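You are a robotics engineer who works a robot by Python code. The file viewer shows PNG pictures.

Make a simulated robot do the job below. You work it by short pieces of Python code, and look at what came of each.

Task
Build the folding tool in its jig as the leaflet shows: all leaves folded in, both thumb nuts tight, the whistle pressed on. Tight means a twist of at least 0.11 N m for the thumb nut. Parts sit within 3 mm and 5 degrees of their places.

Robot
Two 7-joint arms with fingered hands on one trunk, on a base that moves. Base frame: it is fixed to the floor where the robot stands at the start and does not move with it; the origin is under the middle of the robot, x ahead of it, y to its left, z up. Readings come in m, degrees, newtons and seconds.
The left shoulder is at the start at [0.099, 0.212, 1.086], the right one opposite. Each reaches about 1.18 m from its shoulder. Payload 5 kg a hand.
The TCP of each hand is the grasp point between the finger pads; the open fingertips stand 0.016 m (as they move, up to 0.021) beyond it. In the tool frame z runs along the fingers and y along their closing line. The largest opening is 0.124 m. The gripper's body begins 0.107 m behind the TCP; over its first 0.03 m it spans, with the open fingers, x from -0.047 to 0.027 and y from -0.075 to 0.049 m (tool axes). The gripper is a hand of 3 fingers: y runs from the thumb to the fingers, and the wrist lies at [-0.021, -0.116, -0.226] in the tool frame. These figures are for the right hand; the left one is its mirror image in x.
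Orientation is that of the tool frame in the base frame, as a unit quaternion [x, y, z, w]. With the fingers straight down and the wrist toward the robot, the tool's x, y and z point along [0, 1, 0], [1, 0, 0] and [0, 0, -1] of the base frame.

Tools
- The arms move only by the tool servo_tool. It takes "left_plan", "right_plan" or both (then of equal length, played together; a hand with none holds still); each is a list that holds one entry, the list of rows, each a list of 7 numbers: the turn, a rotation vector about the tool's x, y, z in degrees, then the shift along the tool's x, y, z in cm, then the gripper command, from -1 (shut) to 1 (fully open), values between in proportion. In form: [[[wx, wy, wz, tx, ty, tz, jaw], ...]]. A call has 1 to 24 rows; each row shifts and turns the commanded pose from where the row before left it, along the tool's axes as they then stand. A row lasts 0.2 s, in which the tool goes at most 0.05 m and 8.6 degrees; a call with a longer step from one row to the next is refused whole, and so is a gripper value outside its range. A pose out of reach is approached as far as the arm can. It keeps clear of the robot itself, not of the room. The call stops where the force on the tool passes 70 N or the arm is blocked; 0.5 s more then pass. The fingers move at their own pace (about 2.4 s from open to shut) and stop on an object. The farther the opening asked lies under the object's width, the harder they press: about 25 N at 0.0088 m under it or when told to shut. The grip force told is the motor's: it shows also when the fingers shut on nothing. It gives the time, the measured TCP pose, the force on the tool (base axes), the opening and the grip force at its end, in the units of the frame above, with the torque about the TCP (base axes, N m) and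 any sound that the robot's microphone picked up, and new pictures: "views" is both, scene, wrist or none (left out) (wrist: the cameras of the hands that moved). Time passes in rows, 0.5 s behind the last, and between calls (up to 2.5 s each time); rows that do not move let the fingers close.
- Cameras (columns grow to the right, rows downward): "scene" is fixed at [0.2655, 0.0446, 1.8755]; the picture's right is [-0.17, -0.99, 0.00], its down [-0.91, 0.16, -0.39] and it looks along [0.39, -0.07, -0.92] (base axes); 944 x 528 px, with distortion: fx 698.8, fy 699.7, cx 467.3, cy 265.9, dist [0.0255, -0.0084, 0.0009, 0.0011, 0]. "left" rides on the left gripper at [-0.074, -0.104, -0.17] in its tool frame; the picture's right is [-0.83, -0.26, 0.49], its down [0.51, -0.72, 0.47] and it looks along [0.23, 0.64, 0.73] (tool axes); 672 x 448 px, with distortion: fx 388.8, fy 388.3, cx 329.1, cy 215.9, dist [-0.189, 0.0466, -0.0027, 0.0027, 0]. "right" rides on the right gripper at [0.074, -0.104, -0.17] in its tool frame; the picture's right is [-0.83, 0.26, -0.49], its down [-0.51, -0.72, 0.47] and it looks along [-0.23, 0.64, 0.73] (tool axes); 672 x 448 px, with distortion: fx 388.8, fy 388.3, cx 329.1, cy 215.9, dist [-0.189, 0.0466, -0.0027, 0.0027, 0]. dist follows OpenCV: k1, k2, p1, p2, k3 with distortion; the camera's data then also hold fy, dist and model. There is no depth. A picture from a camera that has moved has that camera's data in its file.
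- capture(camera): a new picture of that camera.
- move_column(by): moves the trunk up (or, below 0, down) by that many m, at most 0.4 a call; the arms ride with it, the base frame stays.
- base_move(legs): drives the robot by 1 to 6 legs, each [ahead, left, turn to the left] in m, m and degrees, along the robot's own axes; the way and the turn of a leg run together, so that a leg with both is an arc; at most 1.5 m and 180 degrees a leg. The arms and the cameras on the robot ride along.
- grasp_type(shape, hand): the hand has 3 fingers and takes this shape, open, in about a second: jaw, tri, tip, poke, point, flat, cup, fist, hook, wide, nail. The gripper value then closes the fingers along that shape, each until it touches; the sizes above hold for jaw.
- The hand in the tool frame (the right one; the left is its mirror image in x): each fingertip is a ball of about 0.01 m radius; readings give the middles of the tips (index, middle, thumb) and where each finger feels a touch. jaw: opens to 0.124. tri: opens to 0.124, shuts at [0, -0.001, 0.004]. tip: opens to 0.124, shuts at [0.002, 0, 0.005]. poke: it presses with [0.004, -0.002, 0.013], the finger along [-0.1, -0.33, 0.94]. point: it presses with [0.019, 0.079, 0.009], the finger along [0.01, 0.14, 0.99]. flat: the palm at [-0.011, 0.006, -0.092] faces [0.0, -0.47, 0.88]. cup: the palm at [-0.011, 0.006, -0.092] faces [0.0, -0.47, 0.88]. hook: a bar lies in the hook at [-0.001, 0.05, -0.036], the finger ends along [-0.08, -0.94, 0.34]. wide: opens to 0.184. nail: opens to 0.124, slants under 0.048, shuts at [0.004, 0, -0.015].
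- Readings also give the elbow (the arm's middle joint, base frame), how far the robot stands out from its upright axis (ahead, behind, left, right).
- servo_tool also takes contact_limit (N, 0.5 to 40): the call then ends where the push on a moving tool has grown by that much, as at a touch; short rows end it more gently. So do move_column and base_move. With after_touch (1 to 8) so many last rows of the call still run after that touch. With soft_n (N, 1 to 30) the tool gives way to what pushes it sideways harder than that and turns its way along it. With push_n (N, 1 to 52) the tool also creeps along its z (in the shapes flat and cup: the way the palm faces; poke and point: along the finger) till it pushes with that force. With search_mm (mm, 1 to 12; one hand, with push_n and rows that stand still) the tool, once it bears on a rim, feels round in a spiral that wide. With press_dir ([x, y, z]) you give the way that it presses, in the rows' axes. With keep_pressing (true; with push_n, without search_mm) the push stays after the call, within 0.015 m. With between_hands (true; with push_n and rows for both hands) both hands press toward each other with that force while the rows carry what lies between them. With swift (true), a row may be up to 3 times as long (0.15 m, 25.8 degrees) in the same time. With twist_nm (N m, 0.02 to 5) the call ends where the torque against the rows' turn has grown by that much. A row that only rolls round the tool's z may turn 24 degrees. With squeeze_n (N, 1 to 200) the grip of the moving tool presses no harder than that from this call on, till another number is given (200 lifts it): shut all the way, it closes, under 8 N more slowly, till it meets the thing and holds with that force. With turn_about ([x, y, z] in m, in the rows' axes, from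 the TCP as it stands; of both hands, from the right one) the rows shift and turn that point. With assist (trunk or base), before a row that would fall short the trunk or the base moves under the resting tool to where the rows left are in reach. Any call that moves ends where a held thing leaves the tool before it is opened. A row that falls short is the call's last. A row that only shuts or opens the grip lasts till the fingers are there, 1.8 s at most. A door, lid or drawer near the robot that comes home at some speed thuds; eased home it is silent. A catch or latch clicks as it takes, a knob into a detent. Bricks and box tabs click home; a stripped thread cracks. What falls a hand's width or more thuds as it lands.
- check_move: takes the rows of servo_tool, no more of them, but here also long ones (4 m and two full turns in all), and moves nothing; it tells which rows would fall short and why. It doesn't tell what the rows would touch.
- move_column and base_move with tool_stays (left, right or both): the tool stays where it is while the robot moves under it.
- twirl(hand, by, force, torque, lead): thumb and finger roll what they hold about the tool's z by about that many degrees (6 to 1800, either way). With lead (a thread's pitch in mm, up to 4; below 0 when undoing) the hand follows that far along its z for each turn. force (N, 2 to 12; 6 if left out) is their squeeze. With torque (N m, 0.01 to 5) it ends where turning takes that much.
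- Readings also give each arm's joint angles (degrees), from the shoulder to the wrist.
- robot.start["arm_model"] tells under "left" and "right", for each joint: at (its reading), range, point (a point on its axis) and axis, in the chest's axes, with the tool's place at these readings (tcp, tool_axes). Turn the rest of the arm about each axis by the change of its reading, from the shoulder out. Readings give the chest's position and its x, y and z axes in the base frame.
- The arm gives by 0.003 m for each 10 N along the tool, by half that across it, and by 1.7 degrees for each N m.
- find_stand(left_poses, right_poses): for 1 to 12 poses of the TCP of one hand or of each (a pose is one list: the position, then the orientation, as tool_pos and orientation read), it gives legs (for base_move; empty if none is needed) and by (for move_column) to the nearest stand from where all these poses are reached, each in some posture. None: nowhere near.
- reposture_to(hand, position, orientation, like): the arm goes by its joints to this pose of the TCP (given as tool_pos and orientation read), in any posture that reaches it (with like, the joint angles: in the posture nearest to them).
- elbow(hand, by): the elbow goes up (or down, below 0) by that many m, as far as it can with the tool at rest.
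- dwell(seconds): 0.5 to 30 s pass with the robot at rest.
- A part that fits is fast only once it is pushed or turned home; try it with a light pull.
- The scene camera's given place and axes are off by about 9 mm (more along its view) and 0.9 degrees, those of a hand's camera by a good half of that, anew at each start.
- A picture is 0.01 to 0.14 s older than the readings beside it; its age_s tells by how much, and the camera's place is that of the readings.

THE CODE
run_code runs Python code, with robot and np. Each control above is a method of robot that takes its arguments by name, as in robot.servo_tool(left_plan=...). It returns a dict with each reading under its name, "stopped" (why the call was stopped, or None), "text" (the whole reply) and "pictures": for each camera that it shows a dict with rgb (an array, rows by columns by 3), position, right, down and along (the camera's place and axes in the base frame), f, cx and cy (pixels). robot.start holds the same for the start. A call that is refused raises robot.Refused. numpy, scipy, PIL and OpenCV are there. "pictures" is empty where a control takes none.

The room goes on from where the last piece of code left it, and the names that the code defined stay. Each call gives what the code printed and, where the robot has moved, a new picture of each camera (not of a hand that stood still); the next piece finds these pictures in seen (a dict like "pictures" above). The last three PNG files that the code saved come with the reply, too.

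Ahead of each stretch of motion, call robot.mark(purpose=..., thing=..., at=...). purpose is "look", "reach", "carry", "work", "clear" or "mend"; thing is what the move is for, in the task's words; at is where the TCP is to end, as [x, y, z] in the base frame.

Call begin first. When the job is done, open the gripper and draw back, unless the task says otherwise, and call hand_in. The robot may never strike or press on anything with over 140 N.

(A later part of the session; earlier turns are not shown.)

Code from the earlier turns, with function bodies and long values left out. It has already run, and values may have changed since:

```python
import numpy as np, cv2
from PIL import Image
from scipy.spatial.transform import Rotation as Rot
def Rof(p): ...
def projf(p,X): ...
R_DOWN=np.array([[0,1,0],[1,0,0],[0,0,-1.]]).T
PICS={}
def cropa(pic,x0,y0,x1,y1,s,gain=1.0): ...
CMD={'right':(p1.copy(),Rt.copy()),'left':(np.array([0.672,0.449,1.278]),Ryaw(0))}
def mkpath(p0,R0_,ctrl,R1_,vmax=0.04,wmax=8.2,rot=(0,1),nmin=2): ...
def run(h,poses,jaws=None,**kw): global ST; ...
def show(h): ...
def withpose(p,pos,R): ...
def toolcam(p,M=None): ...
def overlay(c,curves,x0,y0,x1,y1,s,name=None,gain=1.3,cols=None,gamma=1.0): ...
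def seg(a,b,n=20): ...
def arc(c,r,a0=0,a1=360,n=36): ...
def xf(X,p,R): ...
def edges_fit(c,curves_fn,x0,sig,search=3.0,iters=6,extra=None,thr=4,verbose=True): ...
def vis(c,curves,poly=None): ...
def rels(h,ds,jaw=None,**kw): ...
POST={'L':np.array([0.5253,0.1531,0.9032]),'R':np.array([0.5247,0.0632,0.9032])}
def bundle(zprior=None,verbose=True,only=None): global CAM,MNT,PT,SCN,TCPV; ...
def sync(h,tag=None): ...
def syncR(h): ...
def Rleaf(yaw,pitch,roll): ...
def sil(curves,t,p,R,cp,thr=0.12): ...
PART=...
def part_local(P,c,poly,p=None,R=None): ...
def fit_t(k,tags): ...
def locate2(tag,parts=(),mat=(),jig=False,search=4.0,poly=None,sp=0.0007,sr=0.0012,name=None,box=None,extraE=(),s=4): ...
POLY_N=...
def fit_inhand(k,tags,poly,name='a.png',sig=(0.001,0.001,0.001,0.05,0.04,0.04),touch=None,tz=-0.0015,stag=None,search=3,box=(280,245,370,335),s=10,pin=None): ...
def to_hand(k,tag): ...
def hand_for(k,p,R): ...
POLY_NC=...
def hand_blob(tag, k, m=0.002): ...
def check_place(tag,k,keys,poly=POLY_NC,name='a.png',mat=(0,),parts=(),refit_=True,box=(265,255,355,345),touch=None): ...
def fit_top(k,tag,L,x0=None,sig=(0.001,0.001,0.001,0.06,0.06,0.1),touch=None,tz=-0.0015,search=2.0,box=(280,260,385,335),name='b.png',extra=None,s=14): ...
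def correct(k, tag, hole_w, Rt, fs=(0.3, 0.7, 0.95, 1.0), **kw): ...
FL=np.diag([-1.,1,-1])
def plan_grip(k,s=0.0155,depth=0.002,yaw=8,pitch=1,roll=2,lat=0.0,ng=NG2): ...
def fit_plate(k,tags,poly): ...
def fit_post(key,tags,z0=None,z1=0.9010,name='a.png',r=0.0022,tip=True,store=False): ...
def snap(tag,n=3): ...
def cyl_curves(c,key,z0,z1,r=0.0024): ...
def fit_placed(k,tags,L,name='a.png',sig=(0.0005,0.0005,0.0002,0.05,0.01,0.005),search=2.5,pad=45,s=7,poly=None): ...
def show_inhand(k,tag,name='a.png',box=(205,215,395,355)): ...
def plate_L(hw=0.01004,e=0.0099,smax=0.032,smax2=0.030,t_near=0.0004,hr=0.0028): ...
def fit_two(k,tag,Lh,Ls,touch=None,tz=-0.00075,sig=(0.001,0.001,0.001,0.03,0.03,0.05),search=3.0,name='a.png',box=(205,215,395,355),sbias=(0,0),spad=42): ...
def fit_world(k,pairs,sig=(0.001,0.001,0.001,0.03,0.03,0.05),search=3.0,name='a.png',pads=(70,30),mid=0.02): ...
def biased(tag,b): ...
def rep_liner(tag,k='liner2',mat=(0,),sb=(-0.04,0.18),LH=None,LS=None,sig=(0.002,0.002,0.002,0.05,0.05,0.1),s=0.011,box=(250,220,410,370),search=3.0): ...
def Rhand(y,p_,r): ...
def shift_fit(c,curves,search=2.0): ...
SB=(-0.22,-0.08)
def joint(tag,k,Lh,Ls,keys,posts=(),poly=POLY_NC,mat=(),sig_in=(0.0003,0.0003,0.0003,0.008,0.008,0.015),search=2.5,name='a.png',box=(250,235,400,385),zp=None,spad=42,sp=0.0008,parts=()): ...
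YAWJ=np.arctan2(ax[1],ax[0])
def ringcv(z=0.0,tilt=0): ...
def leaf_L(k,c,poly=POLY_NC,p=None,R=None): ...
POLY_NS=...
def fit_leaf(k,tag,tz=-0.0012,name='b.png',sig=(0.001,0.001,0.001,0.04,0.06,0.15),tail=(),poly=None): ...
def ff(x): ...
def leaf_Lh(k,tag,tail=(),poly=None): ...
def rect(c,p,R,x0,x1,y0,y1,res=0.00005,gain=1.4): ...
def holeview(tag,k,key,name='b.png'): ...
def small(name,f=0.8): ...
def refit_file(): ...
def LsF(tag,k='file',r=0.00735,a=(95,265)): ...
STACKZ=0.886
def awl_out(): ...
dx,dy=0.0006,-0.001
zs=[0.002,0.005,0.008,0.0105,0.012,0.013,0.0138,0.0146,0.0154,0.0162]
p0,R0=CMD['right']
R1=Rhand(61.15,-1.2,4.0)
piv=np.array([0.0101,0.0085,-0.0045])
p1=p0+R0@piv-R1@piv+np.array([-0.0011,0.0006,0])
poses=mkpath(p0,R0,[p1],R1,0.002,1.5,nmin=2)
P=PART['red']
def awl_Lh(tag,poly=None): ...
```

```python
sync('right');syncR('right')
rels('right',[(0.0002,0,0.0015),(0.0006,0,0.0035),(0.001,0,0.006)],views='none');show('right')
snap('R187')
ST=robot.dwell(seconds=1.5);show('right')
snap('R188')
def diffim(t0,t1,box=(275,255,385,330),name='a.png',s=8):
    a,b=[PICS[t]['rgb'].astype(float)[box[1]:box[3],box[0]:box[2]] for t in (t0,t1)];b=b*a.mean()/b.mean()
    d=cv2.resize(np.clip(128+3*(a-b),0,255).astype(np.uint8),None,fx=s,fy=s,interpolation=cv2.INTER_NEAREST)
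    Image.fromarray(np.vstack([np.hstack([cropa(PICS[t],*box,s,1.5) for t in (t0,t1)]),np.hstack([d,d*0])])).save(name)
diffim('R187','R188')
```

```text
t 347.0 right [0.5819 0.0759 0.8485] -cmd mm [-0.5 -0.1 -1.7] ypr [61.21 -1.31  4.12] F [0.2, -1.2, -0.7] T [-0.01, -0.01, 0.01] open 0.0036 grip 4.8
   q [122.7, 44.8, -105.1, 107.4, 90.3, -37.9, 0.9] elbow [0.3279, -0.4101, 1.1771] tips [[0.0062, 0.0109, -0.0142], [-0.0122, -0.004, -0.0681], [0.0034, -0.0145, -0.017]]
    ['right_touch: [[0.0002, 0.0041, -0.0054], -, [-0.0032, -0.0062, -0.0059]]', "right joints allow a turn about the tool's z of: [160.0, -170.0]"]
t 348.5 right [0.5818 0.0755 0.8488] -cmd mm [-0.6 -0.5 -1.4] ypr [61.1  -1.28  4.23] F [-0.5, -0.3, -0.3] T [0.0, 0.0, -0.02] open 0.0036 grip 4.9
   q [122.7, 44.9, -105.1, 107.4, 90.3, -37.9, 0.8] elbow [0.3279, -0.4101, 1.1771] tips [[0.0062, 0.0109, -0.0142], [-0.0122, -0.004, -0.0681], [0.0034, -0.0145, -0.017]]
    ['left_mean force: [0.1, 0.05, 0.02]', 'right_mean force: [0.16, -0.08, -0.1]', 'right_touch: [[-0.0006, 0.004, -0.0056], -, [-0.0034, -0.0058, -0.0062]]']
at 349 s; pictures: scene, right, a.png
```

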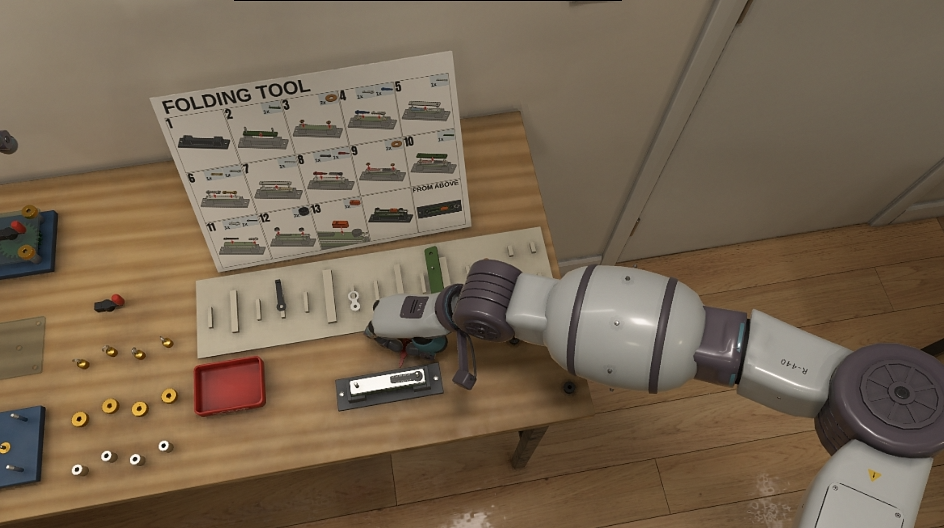

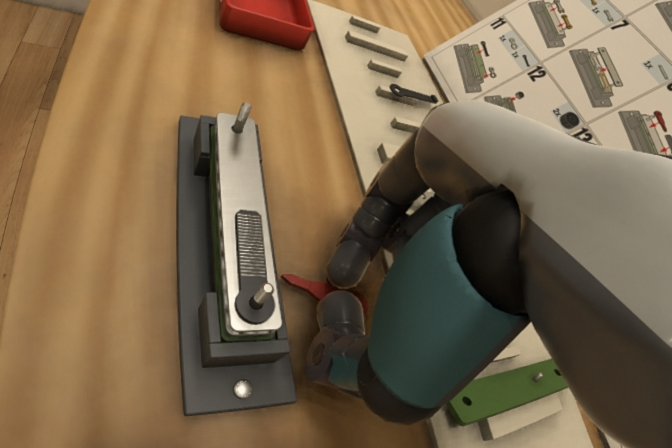

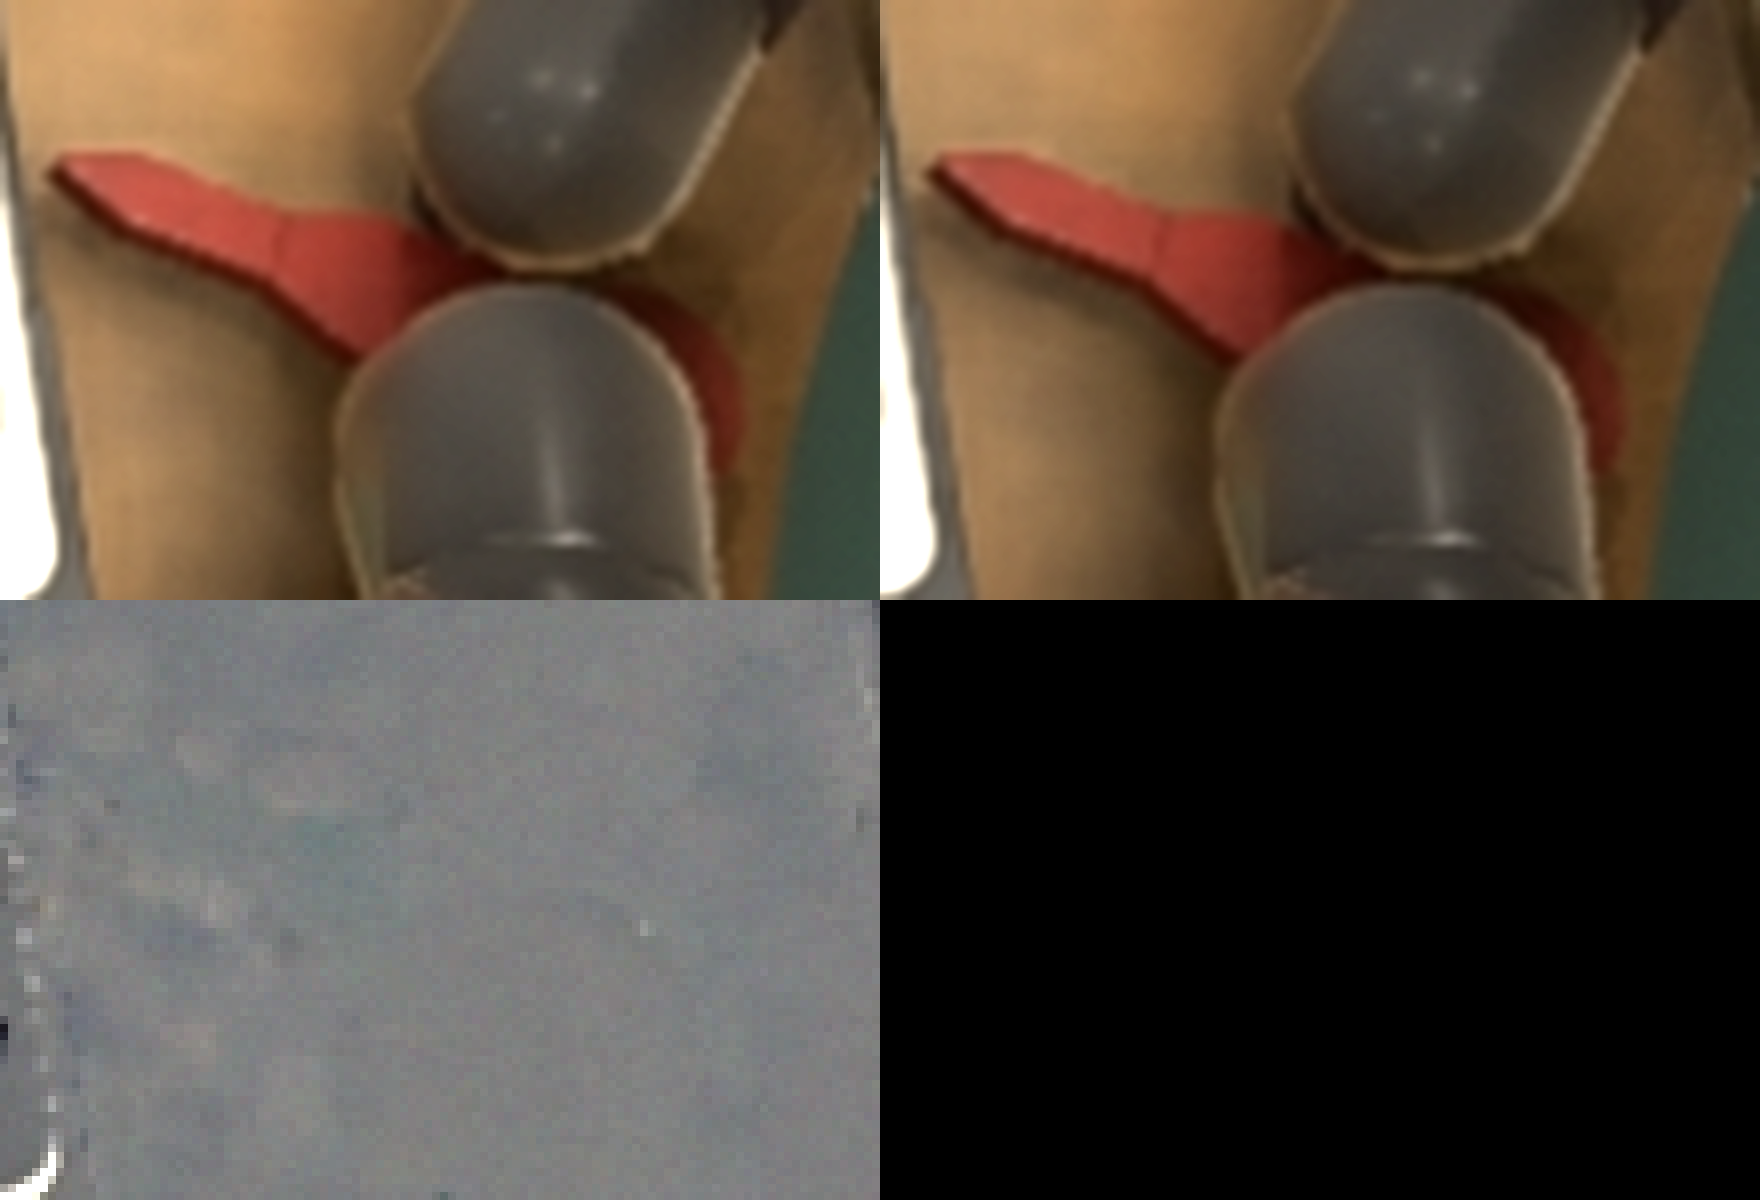

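```python
def redpic(p):
    q=dict(p);a=p['rgb'].astype(np.float32);r=(a[...,0]-a[...,1])/(a[...,0]+a[...,1]+8)
    q['rgb']=np.repeat(np.clip((r-0.05)*600,0,255)[...,None],3,2).astype(np.uint8);return q
P=PART['red']
Image.fromarray(np.hstack([cropa(redpic(PICS['R188']),275,255,385,330,8),cropa(PICS['R186'],275,255,385,330,8,1.5)])).save('c.png')
tp,tR,E=locate2('R188',(),mat=(0,),jig=True,poly=POLY_NC,search=4)
def top_edges():
    o=awl_out();L=[]
    # top-face edges: far side (-y of the part here) whole tail, near side top edge, head arc
    L+=[seg([0.0208,-0.0046,0],[0.0252,-0.0025,0],6),seg([0.0275,-0.0021,-0.0004],[0.0352,-0.0021,-0.0004],8),seg([0.0368,-0.0018,-0.0004],[0.040,-0.0004,-0.0004],5),seg([0.016,-0.005,0],[0.019,-0.005,0],4)]
    L+=[seg([0.0252,0.0025,0],[0.0208,0.0046,0],6),seg([0.0352,0.0021,-0.0004],[0.0275,0.0021,-0.0004],8),seg([0.040,0.0004,-0.0004],[0.0368,0.0018,-0.0004],5)]
    L+=[arc([0,0,0],0.00745,185,270,12)]
    return L
LhR=top_edges()
P['tp']=np.array([-0.0088,0.0006,-0.0077]);P['tR']=FL@Rleaf(*np.radians([185,-4.1,1.3]))
for t in ('R186','R188'):
    for i in range(2): fit_top('red',t,LhR,sig=(0.001,0.001,0.0002,0.06,0.005,0.01),touch=None,search=2 if i==0 else 1.5,box=(275,255,385,330),name='b.png',s=14)
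    print('edges',[np.round((P['tp']+P['tR']@[0.008,l,0])*1000,1) for l in (0.005,-0.005)])
show_inhand('red','R188',box=(270,240,400,350))
```

```text
edge rms px 0.14 med 0.08 n 171 used 166
R188 tcp [0.5819 0.0756 0.8513] d [ 0.06  0.09  2.46  0.12 -0.11  0.16]
edge rms px 0.30 med 0.20 n 54 used 51
red hole in tool [-0.0077  0.0005 -0.0078] ypr [-174.27    4.2     0.94]
edge rms px 0.30 med 0.21 n 54 used 50
red hole in tool [-0.0076  0.0005 -0.0078] ypr [-174.26    4.29    0.57]
edges [array([-0.1, -5.3, -7.3]), array([ 0.8,  4.6, -7.2])]
edge rms px 0.25 med 0.20 n 54 used 50
red hole in tool [-0.0067  0.0004 -0.0078] ypr [-174.88    4.32    0.24]
edge rms px 0.24 med 0.18 n 54 used 50
red hole in tool [-0.0067  0.0004 -0.0079] ypr [-174.9     4.33   -0.01]
edges [array([ 0.8, -5.3, -7.3]), array([ 1.7,  4.6, -7.3])]
at 349 s; pictures: c.png, b.png, a.png
```

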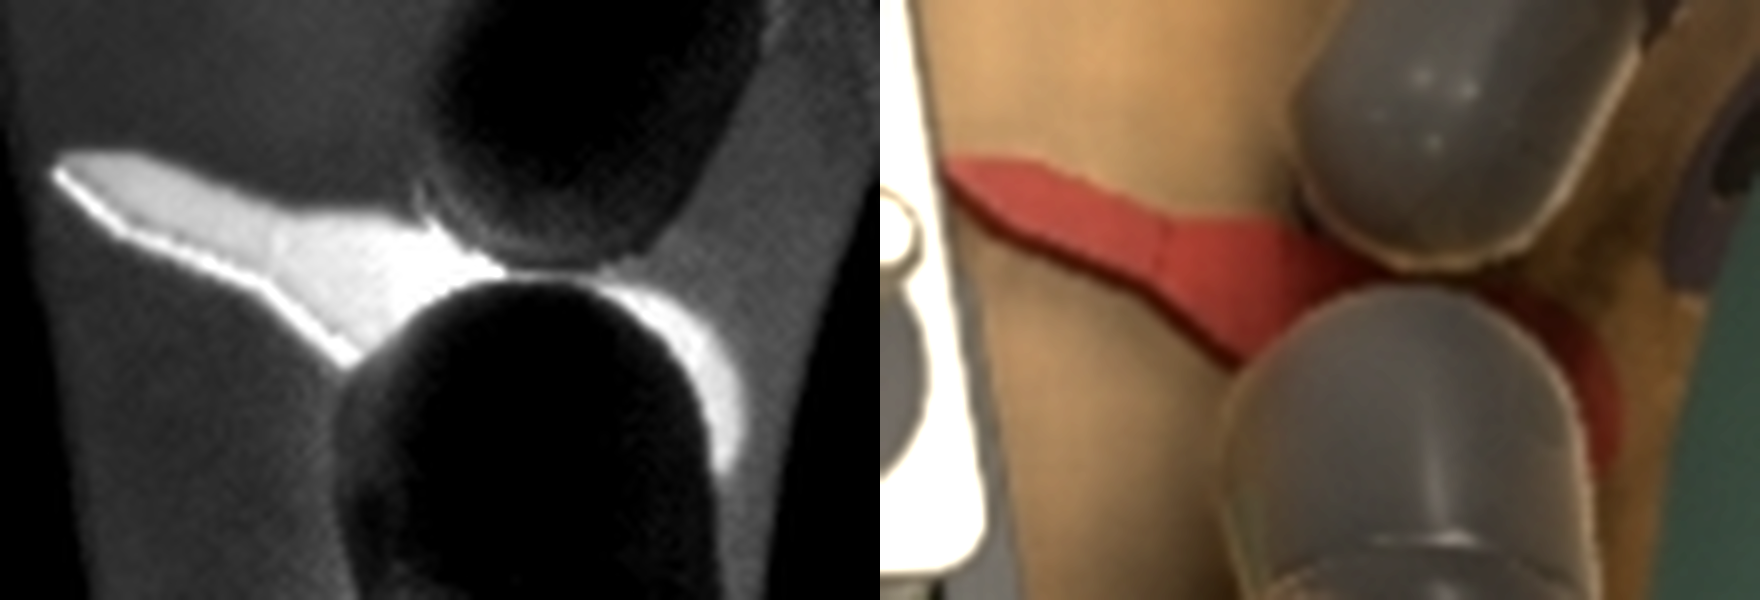

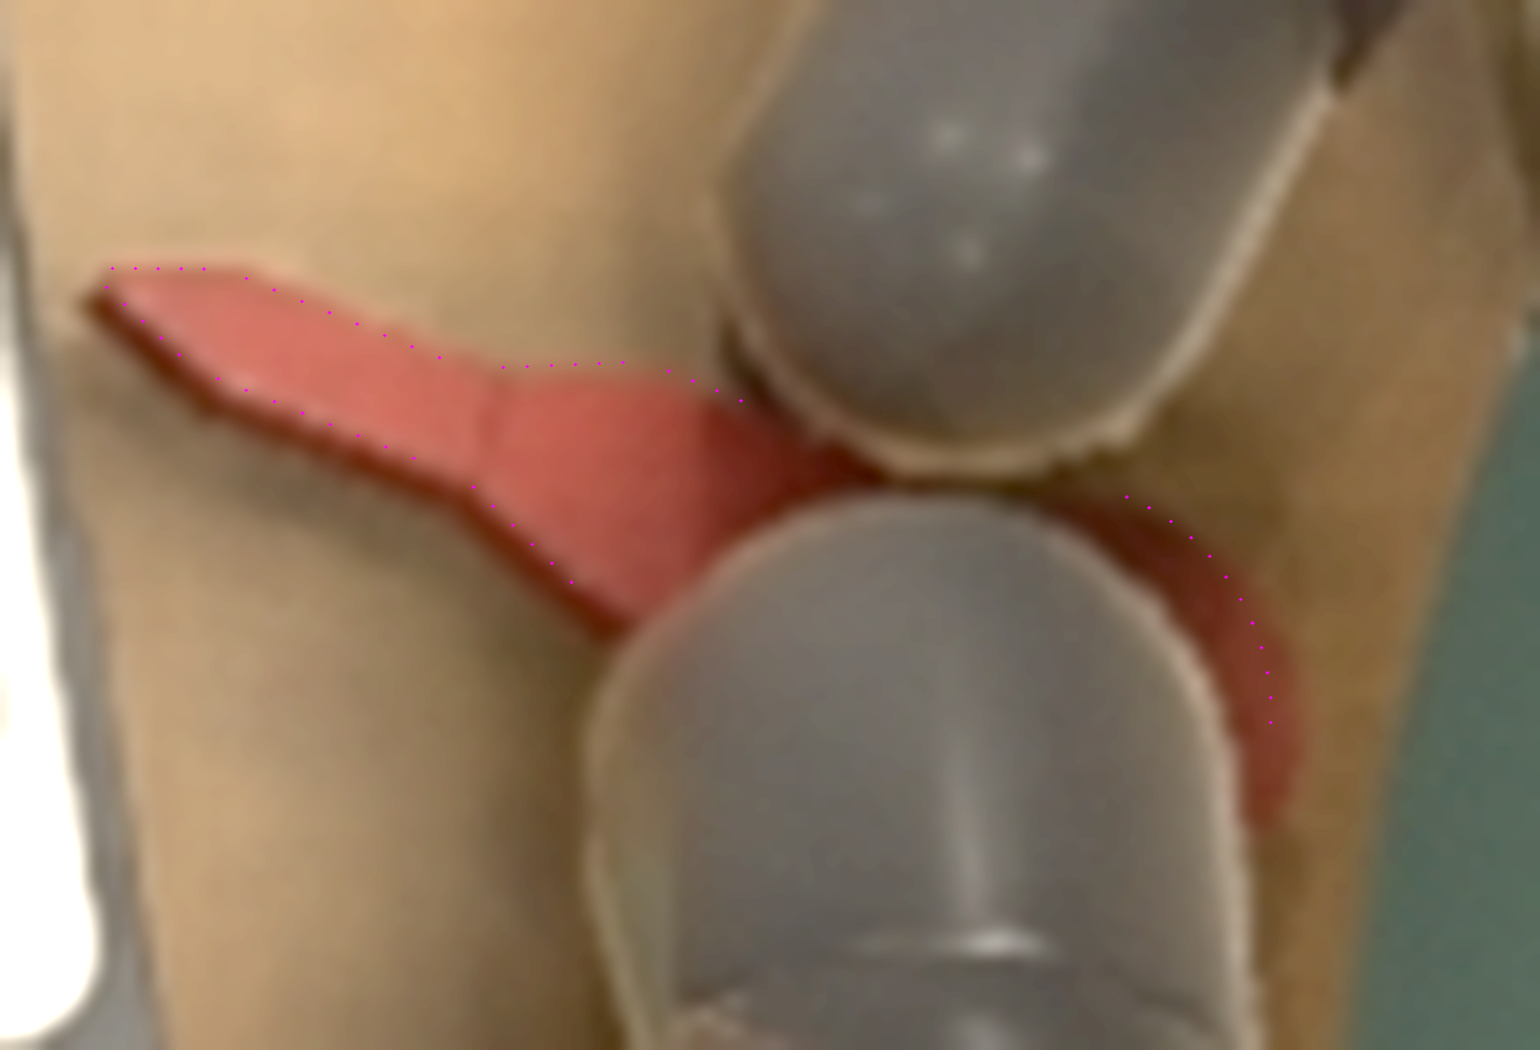

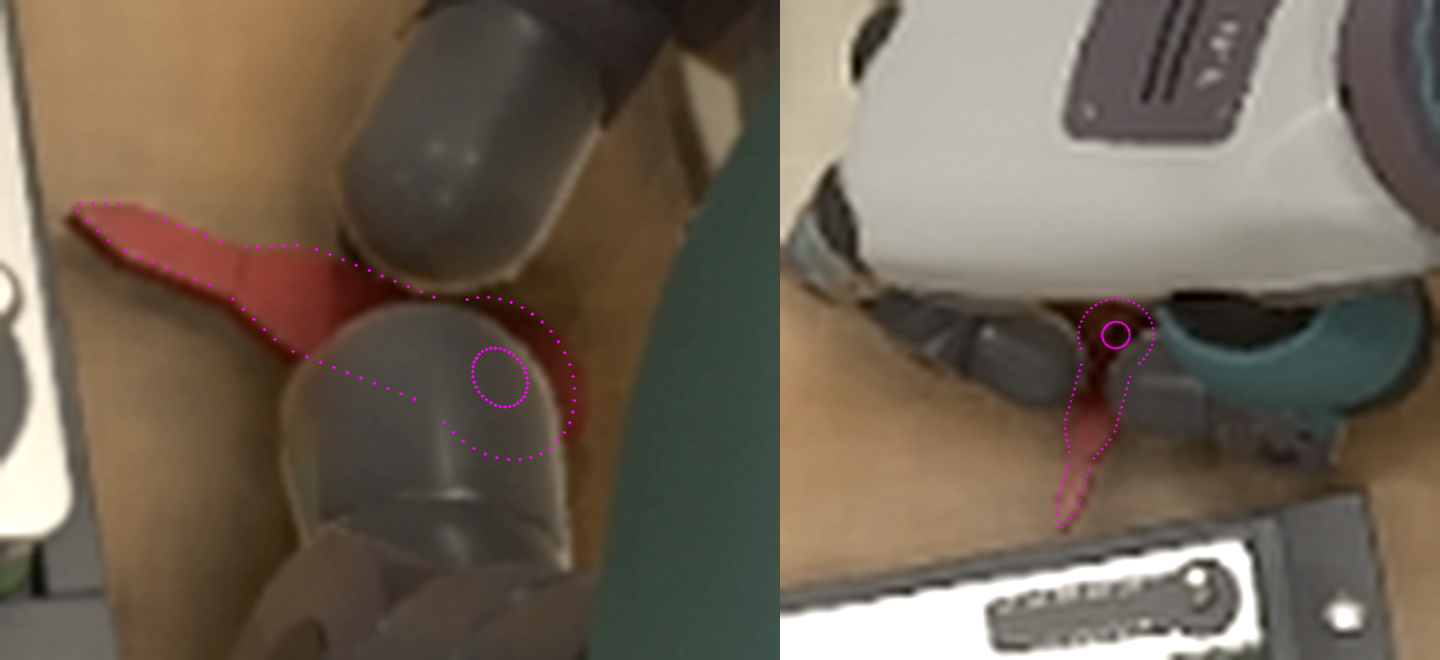

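```python
def awl_sil(p,R,campos,parts=('tail','head','shank')):
    o=awl_out();L=[]
    thick=[o[0],o[1],o[2],o[7],o[8]];thin=[o[3],o[4],o[5],o[6]]
    L+=sil([arc([0,0,0],0.0075,54,306,36)]+thick[1:],0.0025,p,R,campos)
    L+=[X-[0,0,0.0004] for X in sil(thin,0.0017,p,R,campos)]
    return L
def clipvis(c,L,p,R,poly):
    out=[]
    for X,k in zip(L,vis(c,[xf(X,p,R) for X in L],poly)):
        idx=np.where(k)[0]
        for q in np.split(idx,np.where(np.diff(idx)>1)[0]+1):
            if len(q)>2: out.append(X[q])
    return out
print(POLY_NS,POLY_NC)
P=PART['red'];sv=(P['p'].copy(),P['R'].copy())
c=redpic(CAM['R182']);P['p']=np.array([0.5871,0.0702,0.8525]);P['R']=Rleaf(np.radians(150.5),0,0)
for i in range(2): fit_world('red',[(c,awl_sil(P['p'],P['R'],c['position']))],sig=(0.001,0.001,0.0001,0.03,0.001,0.001),pads=(42,22),mid=0.017,name='b.png')
```

```text
[[(323, 272), (330, 250), (345, 220), (385, 160), (420, 120), (430, 95), (672, 95), (672, 448), (440, 448), (395, 420), (355, 408), (303, 388), (305, 350), (318, 328), (316, 302), (324, 291), (333, 286), (326, 282)]] [[(324, 270), (330, 250), (345, 220), (385, 160), (420, 120), (430, 95), (672, 95), (672, 448), (440, 448), (395, 420), (355, 408), (300, 388), (300, 355), (314, 335), (314, 305), (322, 294), (334, 289), (326, 282)]]
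edge rms px 0.24 med 0.18 n 86 used 76
red [0.5869 0.07   0.8525] ypr [150.76   0.     0.  ]
edge rms px 0.23 med 0.19 n 86 used 75
red [0.5869 0.07   0.8525] ypr [150.78   0.     0.  ]
at 349 s; pictures: b.png
```

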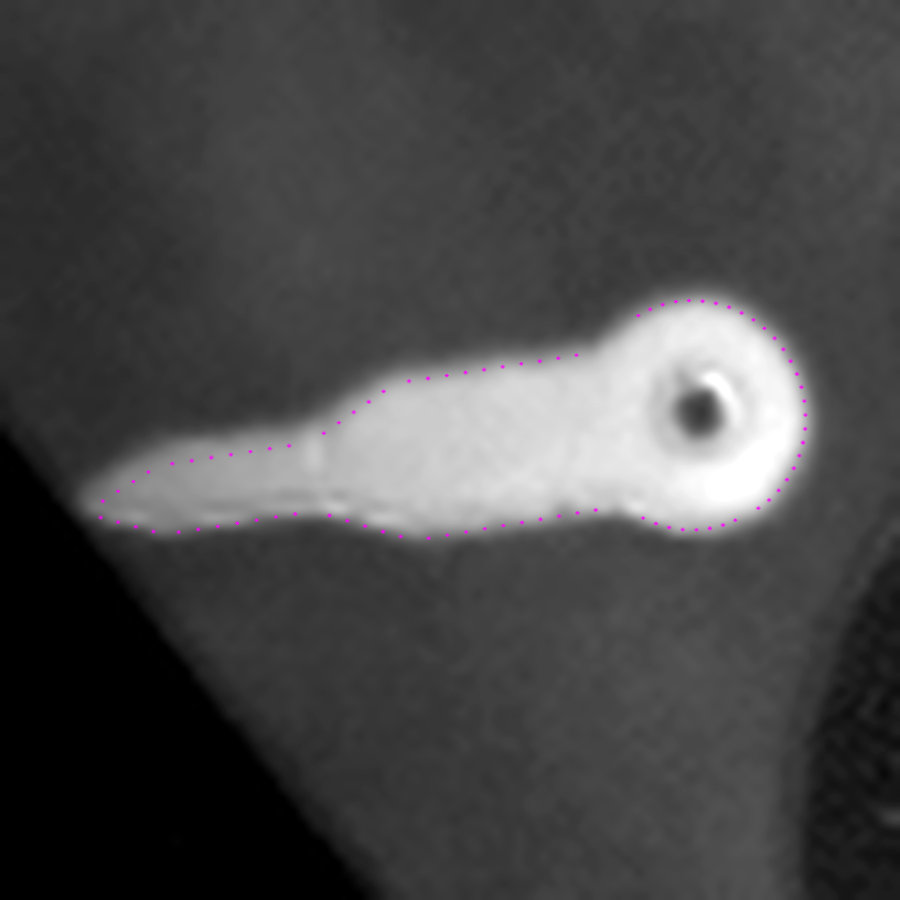

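```python
def awl_shape(q):
    r,hw,s1,s2,ht,s3,s4,t,tt=q;o=[arc([0,0,0],r,54,306,36)]
    def part(a,b,n,m=0.12): a=np.array(a);b=np.array(b);return seg(a+(b-a)*m,b-(b-a)*m,n)
    for sg in (-1,1):
        L=[part([0.0058,sg*hw,0],[s1,sg*hw,0],12),part([s1,sg*hw,0],[s2,sg*ht,0],6),part([s2,sg*ht,0],[s3,sg*ht,0],9),part([s3,sg*ht,0],[s4,0,0],6,0.15)]
        o+=L if sg<0 else [X[::-1] for X in L[::-1]]
    return o
Q0=np.array([0.0075,0.005,0.020,0.026,0.0024,0.036,0.042,0.0025,0.0017])
def awl_masks(p,R,c,poly):
    cl=R.T@(c['position']-p);M=[]
    for X in awl_shape(Q0):
        tg=np.gradient(X,axis=0);n=np.stack([tg[:,1],-tg[:,0],0*tg[:,0]],1);d=cl-X;s=(n*d).sum(1)>0
        k=vis(c,[xf(X,p,R)],poly)[0] if poly is not None else np.ones(len(X),bool);pcs=[]
        for low in (True,False):
            idx=np.where(k&(s==low))[0]
            pcs+=[(q,low) for q in np.split(idx,np.where(np.diff(idx)>1)[0]+1) if len(q)>2]
        M.append(pcs)
    return M
def awl_curves(q,M):
    out=[]
    for i,(X,pcs) in enumerate(zip(awl_shape(q),M)):
        thin=i in (3,4,5,6);t,tt=q[7],q[8]
        for idx,low in pcs: out.append(X[idx]-[0,0,((t+tt)/2 if low else (t-tt)/2) if thin else (t if low else 0)])
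    return out
views=[('R18',np.array([0.6701,-0.043,0.866]),0.3),('R21',np.array([0.6701,-0.043,0.866]),0.3),('R182',np.array([0.5869,0.07,0.8525]),150.8),('R184',np.array([0.5869,0.07,0.8525]),150.8)]
cams=[redpic(CAM[t]) for t,_,_ in views];Ms=[awl_masks(p,Rleaf(np.radians(a),0,0),c,POLY_N if t=='R184' else None) for (t,p,a),c in zip(views,cams)]
def f(x): return [[xf(X,p+[x[9+3*i],x[10+3*i],0],Rleaf(np.radians(a)+x[11+3*i],0,0)) for X in awl_curves(x[:9],M)] for i,((t,p,a),M) in enumerate(zip(views,Ms))]
x=edges_fit(cams,f,np.r_[Q0,np.zeros(12)],[0.0003,0.0003,0.001,0.001,0.0005,0.001,0.001,0.0005,0.0005]+[0.001,0.001,0.03]*4,search=2.5)
Q0=x[:9];print(np.round(x*1000,2))
ims=[]
for c,cv in zip(cams,f(x)):
    u,v=np.round(projf(c,np.vstack(cv)).mean(0)).astype(int);ims.append(overlay(c,cv,u-55,v-45,u+55,v+45,6,gain=1,cols=[(255,0,255)]*40))
Image.fromarray(np.vstack([np.hstack(ims[:2]),np.hstack(ims[2:])])).save('a.png')
```

```text
edge rms px 0.24 med 0.19 n 350 used 348
[  7.56   4.97  20.29  25.95   2.51  35.86  41.67   1.77   1.6   -0.25   0.15  -6.67  -0.3    0.07  -5.27  -0.24   0.02 -21.55  -0.01   1.09 -19.3 ]
at 349 s; pictures: a.png
```

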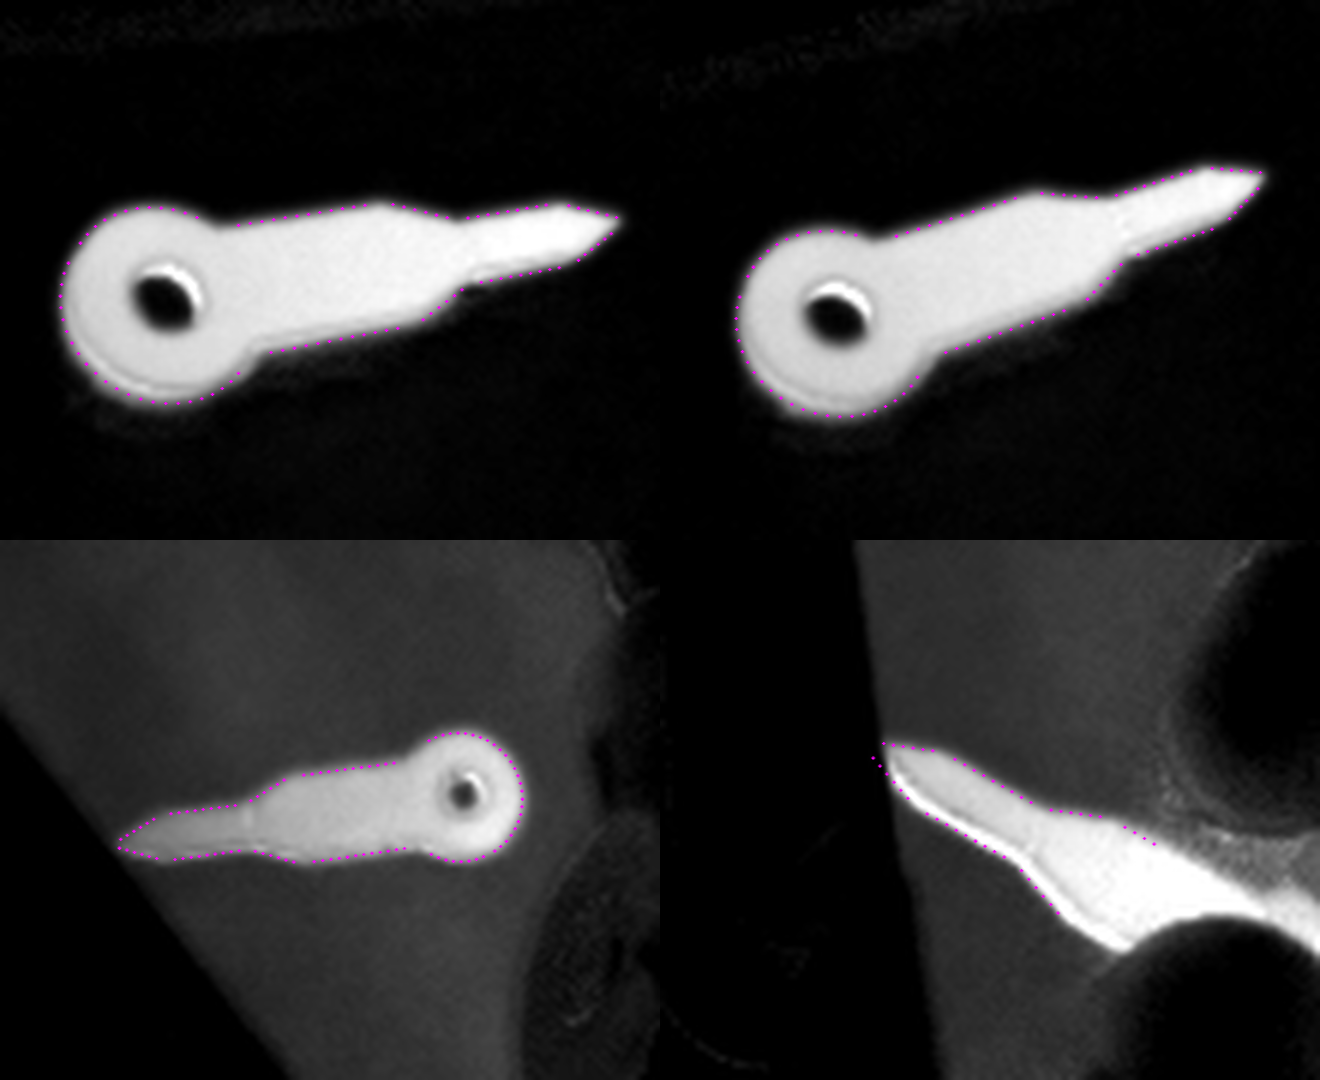

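```python
P=PART['red'];P['t']=0.002
POLY_AW=[[(323,272),(330,250),(345,220),(385,160),(420,120),(430,95),(672,95),(672,448),(440,448),(395,420),(355,408),(303,388),(305,350),(316,328),(316,302),(322,294),(333,288),(326,282)]]
def awl_inhand(tag,sb=None,sig=(0.001,0.001,0.001,0.05,0.06,0.03),name='a.png',zt=-0.007):
    P=PART['red'];cH=redpic(toolcam(PICS[tag]));cH['rgb']=redpic(PICS[tag])['rgb']
    L=awl_curves(Q0,awl_masks(P['tp'],P['tR'],cH,POLY_AW))+[arc([0,0,0],Q0[0],178,268,16)]
    cams=[cH];Ls=[L]
    if sb is not None:
        tp,tR=TCPV[tag];c=biased('S'+tag,sb);cS=redpic(withpose(c,tR.T@(c['position']-tp),tR.T@Rof(c)));cams.append(cS)
        M=awl_masks(P['tp'],P['tR'],cS,None);M=[m if i in (2,3,4,5,6,7) else [] for i,m in enumerate(M)];Ls.append(awl_curves(Q0,M))
    pt,Rt=P['tp'].copy(),P['tR'].copy();pose=lambda x:(pt+x[:3],Rt@Rleaf(*x[3:6]))
    f=lambda x:[[xf(X,*pose(x)) for X in L_] for L_ in Ls]
    def ex(x):
        p,R=pose(x);g=p+R@[0.007,0,0];return [(g[2]-zt)/0.0004]
    x=edges_fit(cams,f,np.zeros(6),sig,search=2.0,extra=ex);P['tp'],P['tR']=pose(x)
    print('hole in tool',P['tp'],'ypr',np.round(Rot.from_matrix(FL@P['tR']).as_euler('ZYX',degrees=True),2),'pinch',np.round((P['tp']+P['tR']@[0.007,0,0])*1000,1))
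    cv=f(x);ims=[overlay(cH,cv[0],272,255,382,335,9,gain=1,cols=[(255,0,255)]*40)]
    if sb is not None:
        u,v=np.round(projf(cams[1],P['tp']+P['tR']@[0.025,0,0])[0]).astype(int);ims.append(overlay(cams[1],cv[1],u-18,v-18,u+18,v+18,20,gain=1,cols=[(255,0,255)]*40))
    if name: Image.fromarray(np.hstack(ims)).save(name)
    return L
P['tp']=np.array([-0.0078,0.0006,-0.0075]);P['tR']=FL@Rleaf(*np.radians([185,-4.1,1.3]))
awl_inhand('R186',sig=(0.001,0.001,0.001,0.05,0.003,0.01),name='b.png')
awl_inhand('R186',sb=SB,name='c.png')
awl_inhand('R188',sig=(0.001,0.001,0.001,0.05,0.003,0.01),name=None)
LhR=awl_inhand('R188',sb=SB)
```

```text
edge rms px 0.20 med 0.15 n 58 used 58
hole in tool [-0.0079  0.0002 -0.0078] ypr [-174.48    4.14    1.05] pinch [-0.9 -0.5 -7.3]
edge rms px 0.22 med 0.17 n 103 used 101
hole in tool [-0.0076 -0.     -0.0082] ypr [-174.88    4.93    0.69] pinch [-0.7 -0.6 -7.6]
edge rms px 0.26 med 0.22 n 61 used 61
hole in tool [-0.0074  0.     -0.0083] ypr [-175.09    5.      0.45] pinch [-0.5 -0.6 -7.6]
edge rms px 0.28 med 0.22 n 103 used 102
hole in tool [-0.0072 -0.0004 -0.0088] ypr [-175.97    6.34    0.18] pinch [-0.2 -0.9 -8. ]
at 349 s; pictures: b.png, c.png, a.png
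```

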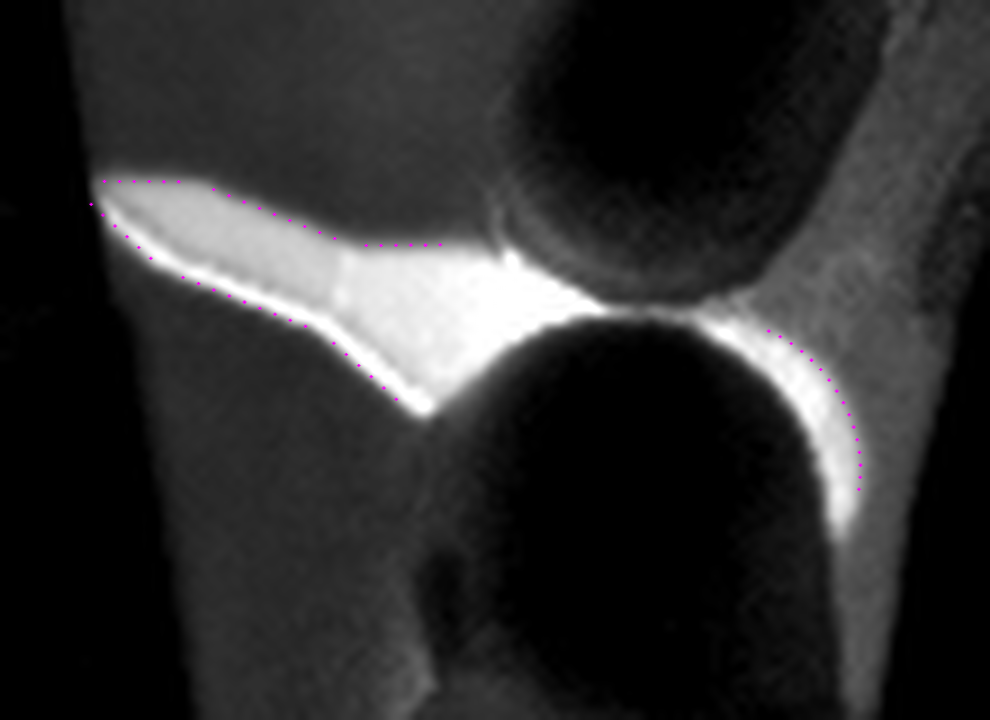

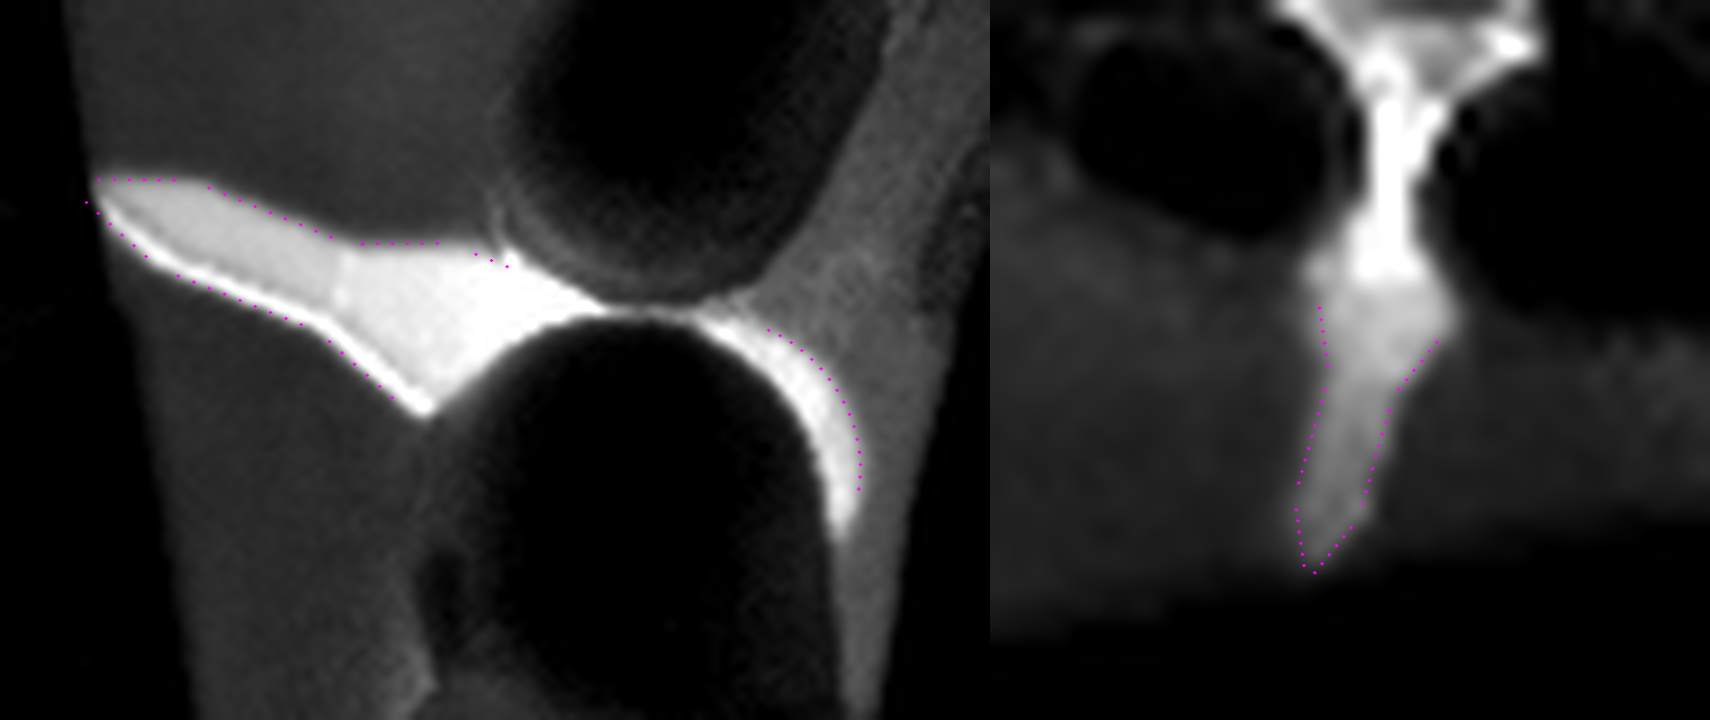

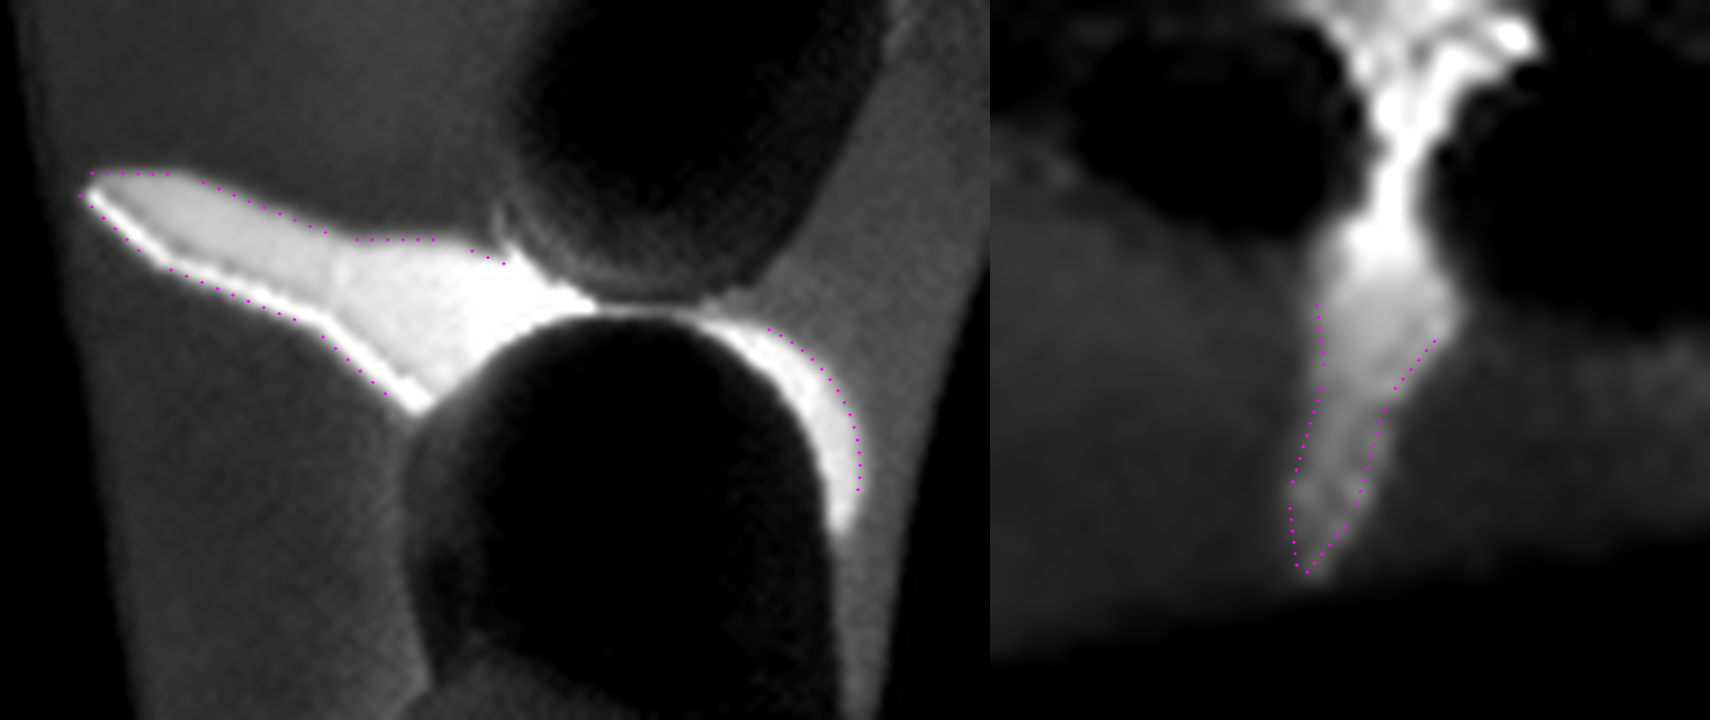

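```python
P=PART['red'];P['tp']=np.array([-0.0074,-0.0001,-0.0083]);P['tR']=FL@Rleaf(*np.radians([184.7,-5.2,0.5]))
RtL=Rleaf(YAWJ-np.pi,0,0)
ph,Rh=hand_for('red',np.r_[POST['L'][:2]+[0.0012,-0.0006],0.9024+0.002+0.005],RtL)
pp,_=hand_for('red',np.r_[POST['L'][:2],STACKZ+0.002],RtL)
robot.mark(purpose='carry',thing='awl leaf',at=[float(v) for v in pp])
sync('right');syncR('right');p0=CMD['right'][0]
path=mkpath(*CMD['right'],[p0+[0.004,0,0.075],p0+[0,0.02,0.075],ph+[0.02,0,0.02],ph],Rh,0.014,7.5,(0.18,0.97))
print(len(path),[(np.round(p,3).tolist(),round(Rot.from_matrix(R@R_DOWN.T).as_euler('ZYX',degrees=True)[0])) for p,R in path[::2]])
run('right',path,views='none');show('right')
snap('R189')
tp,tR,E=locate2('R189',('liner1',),mat=(),jig=True,poly=POLY_NC+[hand_blob('R189','red')],search=4.5,name='b.png',box=(120,180,420,400),s=5)
LhR=awl_inhand('R189',sb=SB,zt=-0.0077)
X=tp+tR@(P['tp']+P['tR']@[0,0,-0.002]);print('post-hole',np.round((POST['L']-X)*1000,2),np.round(Rot.from_matrix(tR@P['tR']).as_euler('ZYX',degrees=True),2))
```

```text
24 [([0.582, 0.076, 0.849], 61), ([0.582, 0.076, 0.851], 61), ([0.582, 0.076, 0.859], 61), ([0.583, 0.076, 0.871], 66), ([0.583, 0.079, 0.888], 80), ([0.58, 0.087, 0.906], 94), ([0.573, 0.101, 0.916], 109), ([0.561, 0.117, 0.918], 124), ([0.549, 0.131, 0.915], 139), ([0.538, 0.14, 0.911], 153), ([0.53, 0.143, 0.905], 168), ([0.527, 0.144, 0.902], 175)]
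t 353.4 right [0.5258 0.143  0.9021] -cmd mm [-0.5 -1.1  0.3] ypr [175.36  -0.27   5.37] F [-0.1, -0.2, -0.5] T [-0.01, 0.02, 0.02] open 0.0036 grip 5.3
   q [118.4, 17.5, -92.8, 83.0, 121.7, -102.8, -105.2] elbow [0.4309, -0.2087, 1.1534] tips [[0.0062, 0.0109, -0.0142], [-0.0122, -0.004, -0.0681], [0.0026, -0.0122, -0.0167]]
    ['right_touch: [[0.0003, 0.0039, -0.0063], -, [-0.0032, -0.0055, -0.0059]]', "right joints allow a turn about the tool's z of: [260.0, -80.0]"]
edge rms px 0.24 med 0.17 n 176 used 167
R189 tcp [0.5282 0.1447 0.9053] d [ 2.36  1.68  3.19 -0.   -0.04  0.06]
edge rms px 0.27 med 0.16 n 103 used 98
hole in tool [-0.0075 -0.0002 -0.0081] ypr [-177.85   11.38    1.46] pinch [-0.6 -0.4 -6.7]
post-hole [-3.17 -0.26 -8.29] [-92.48   6.02   1.03]
at 353 s; pictures: scene, right, b.png, a.png
```

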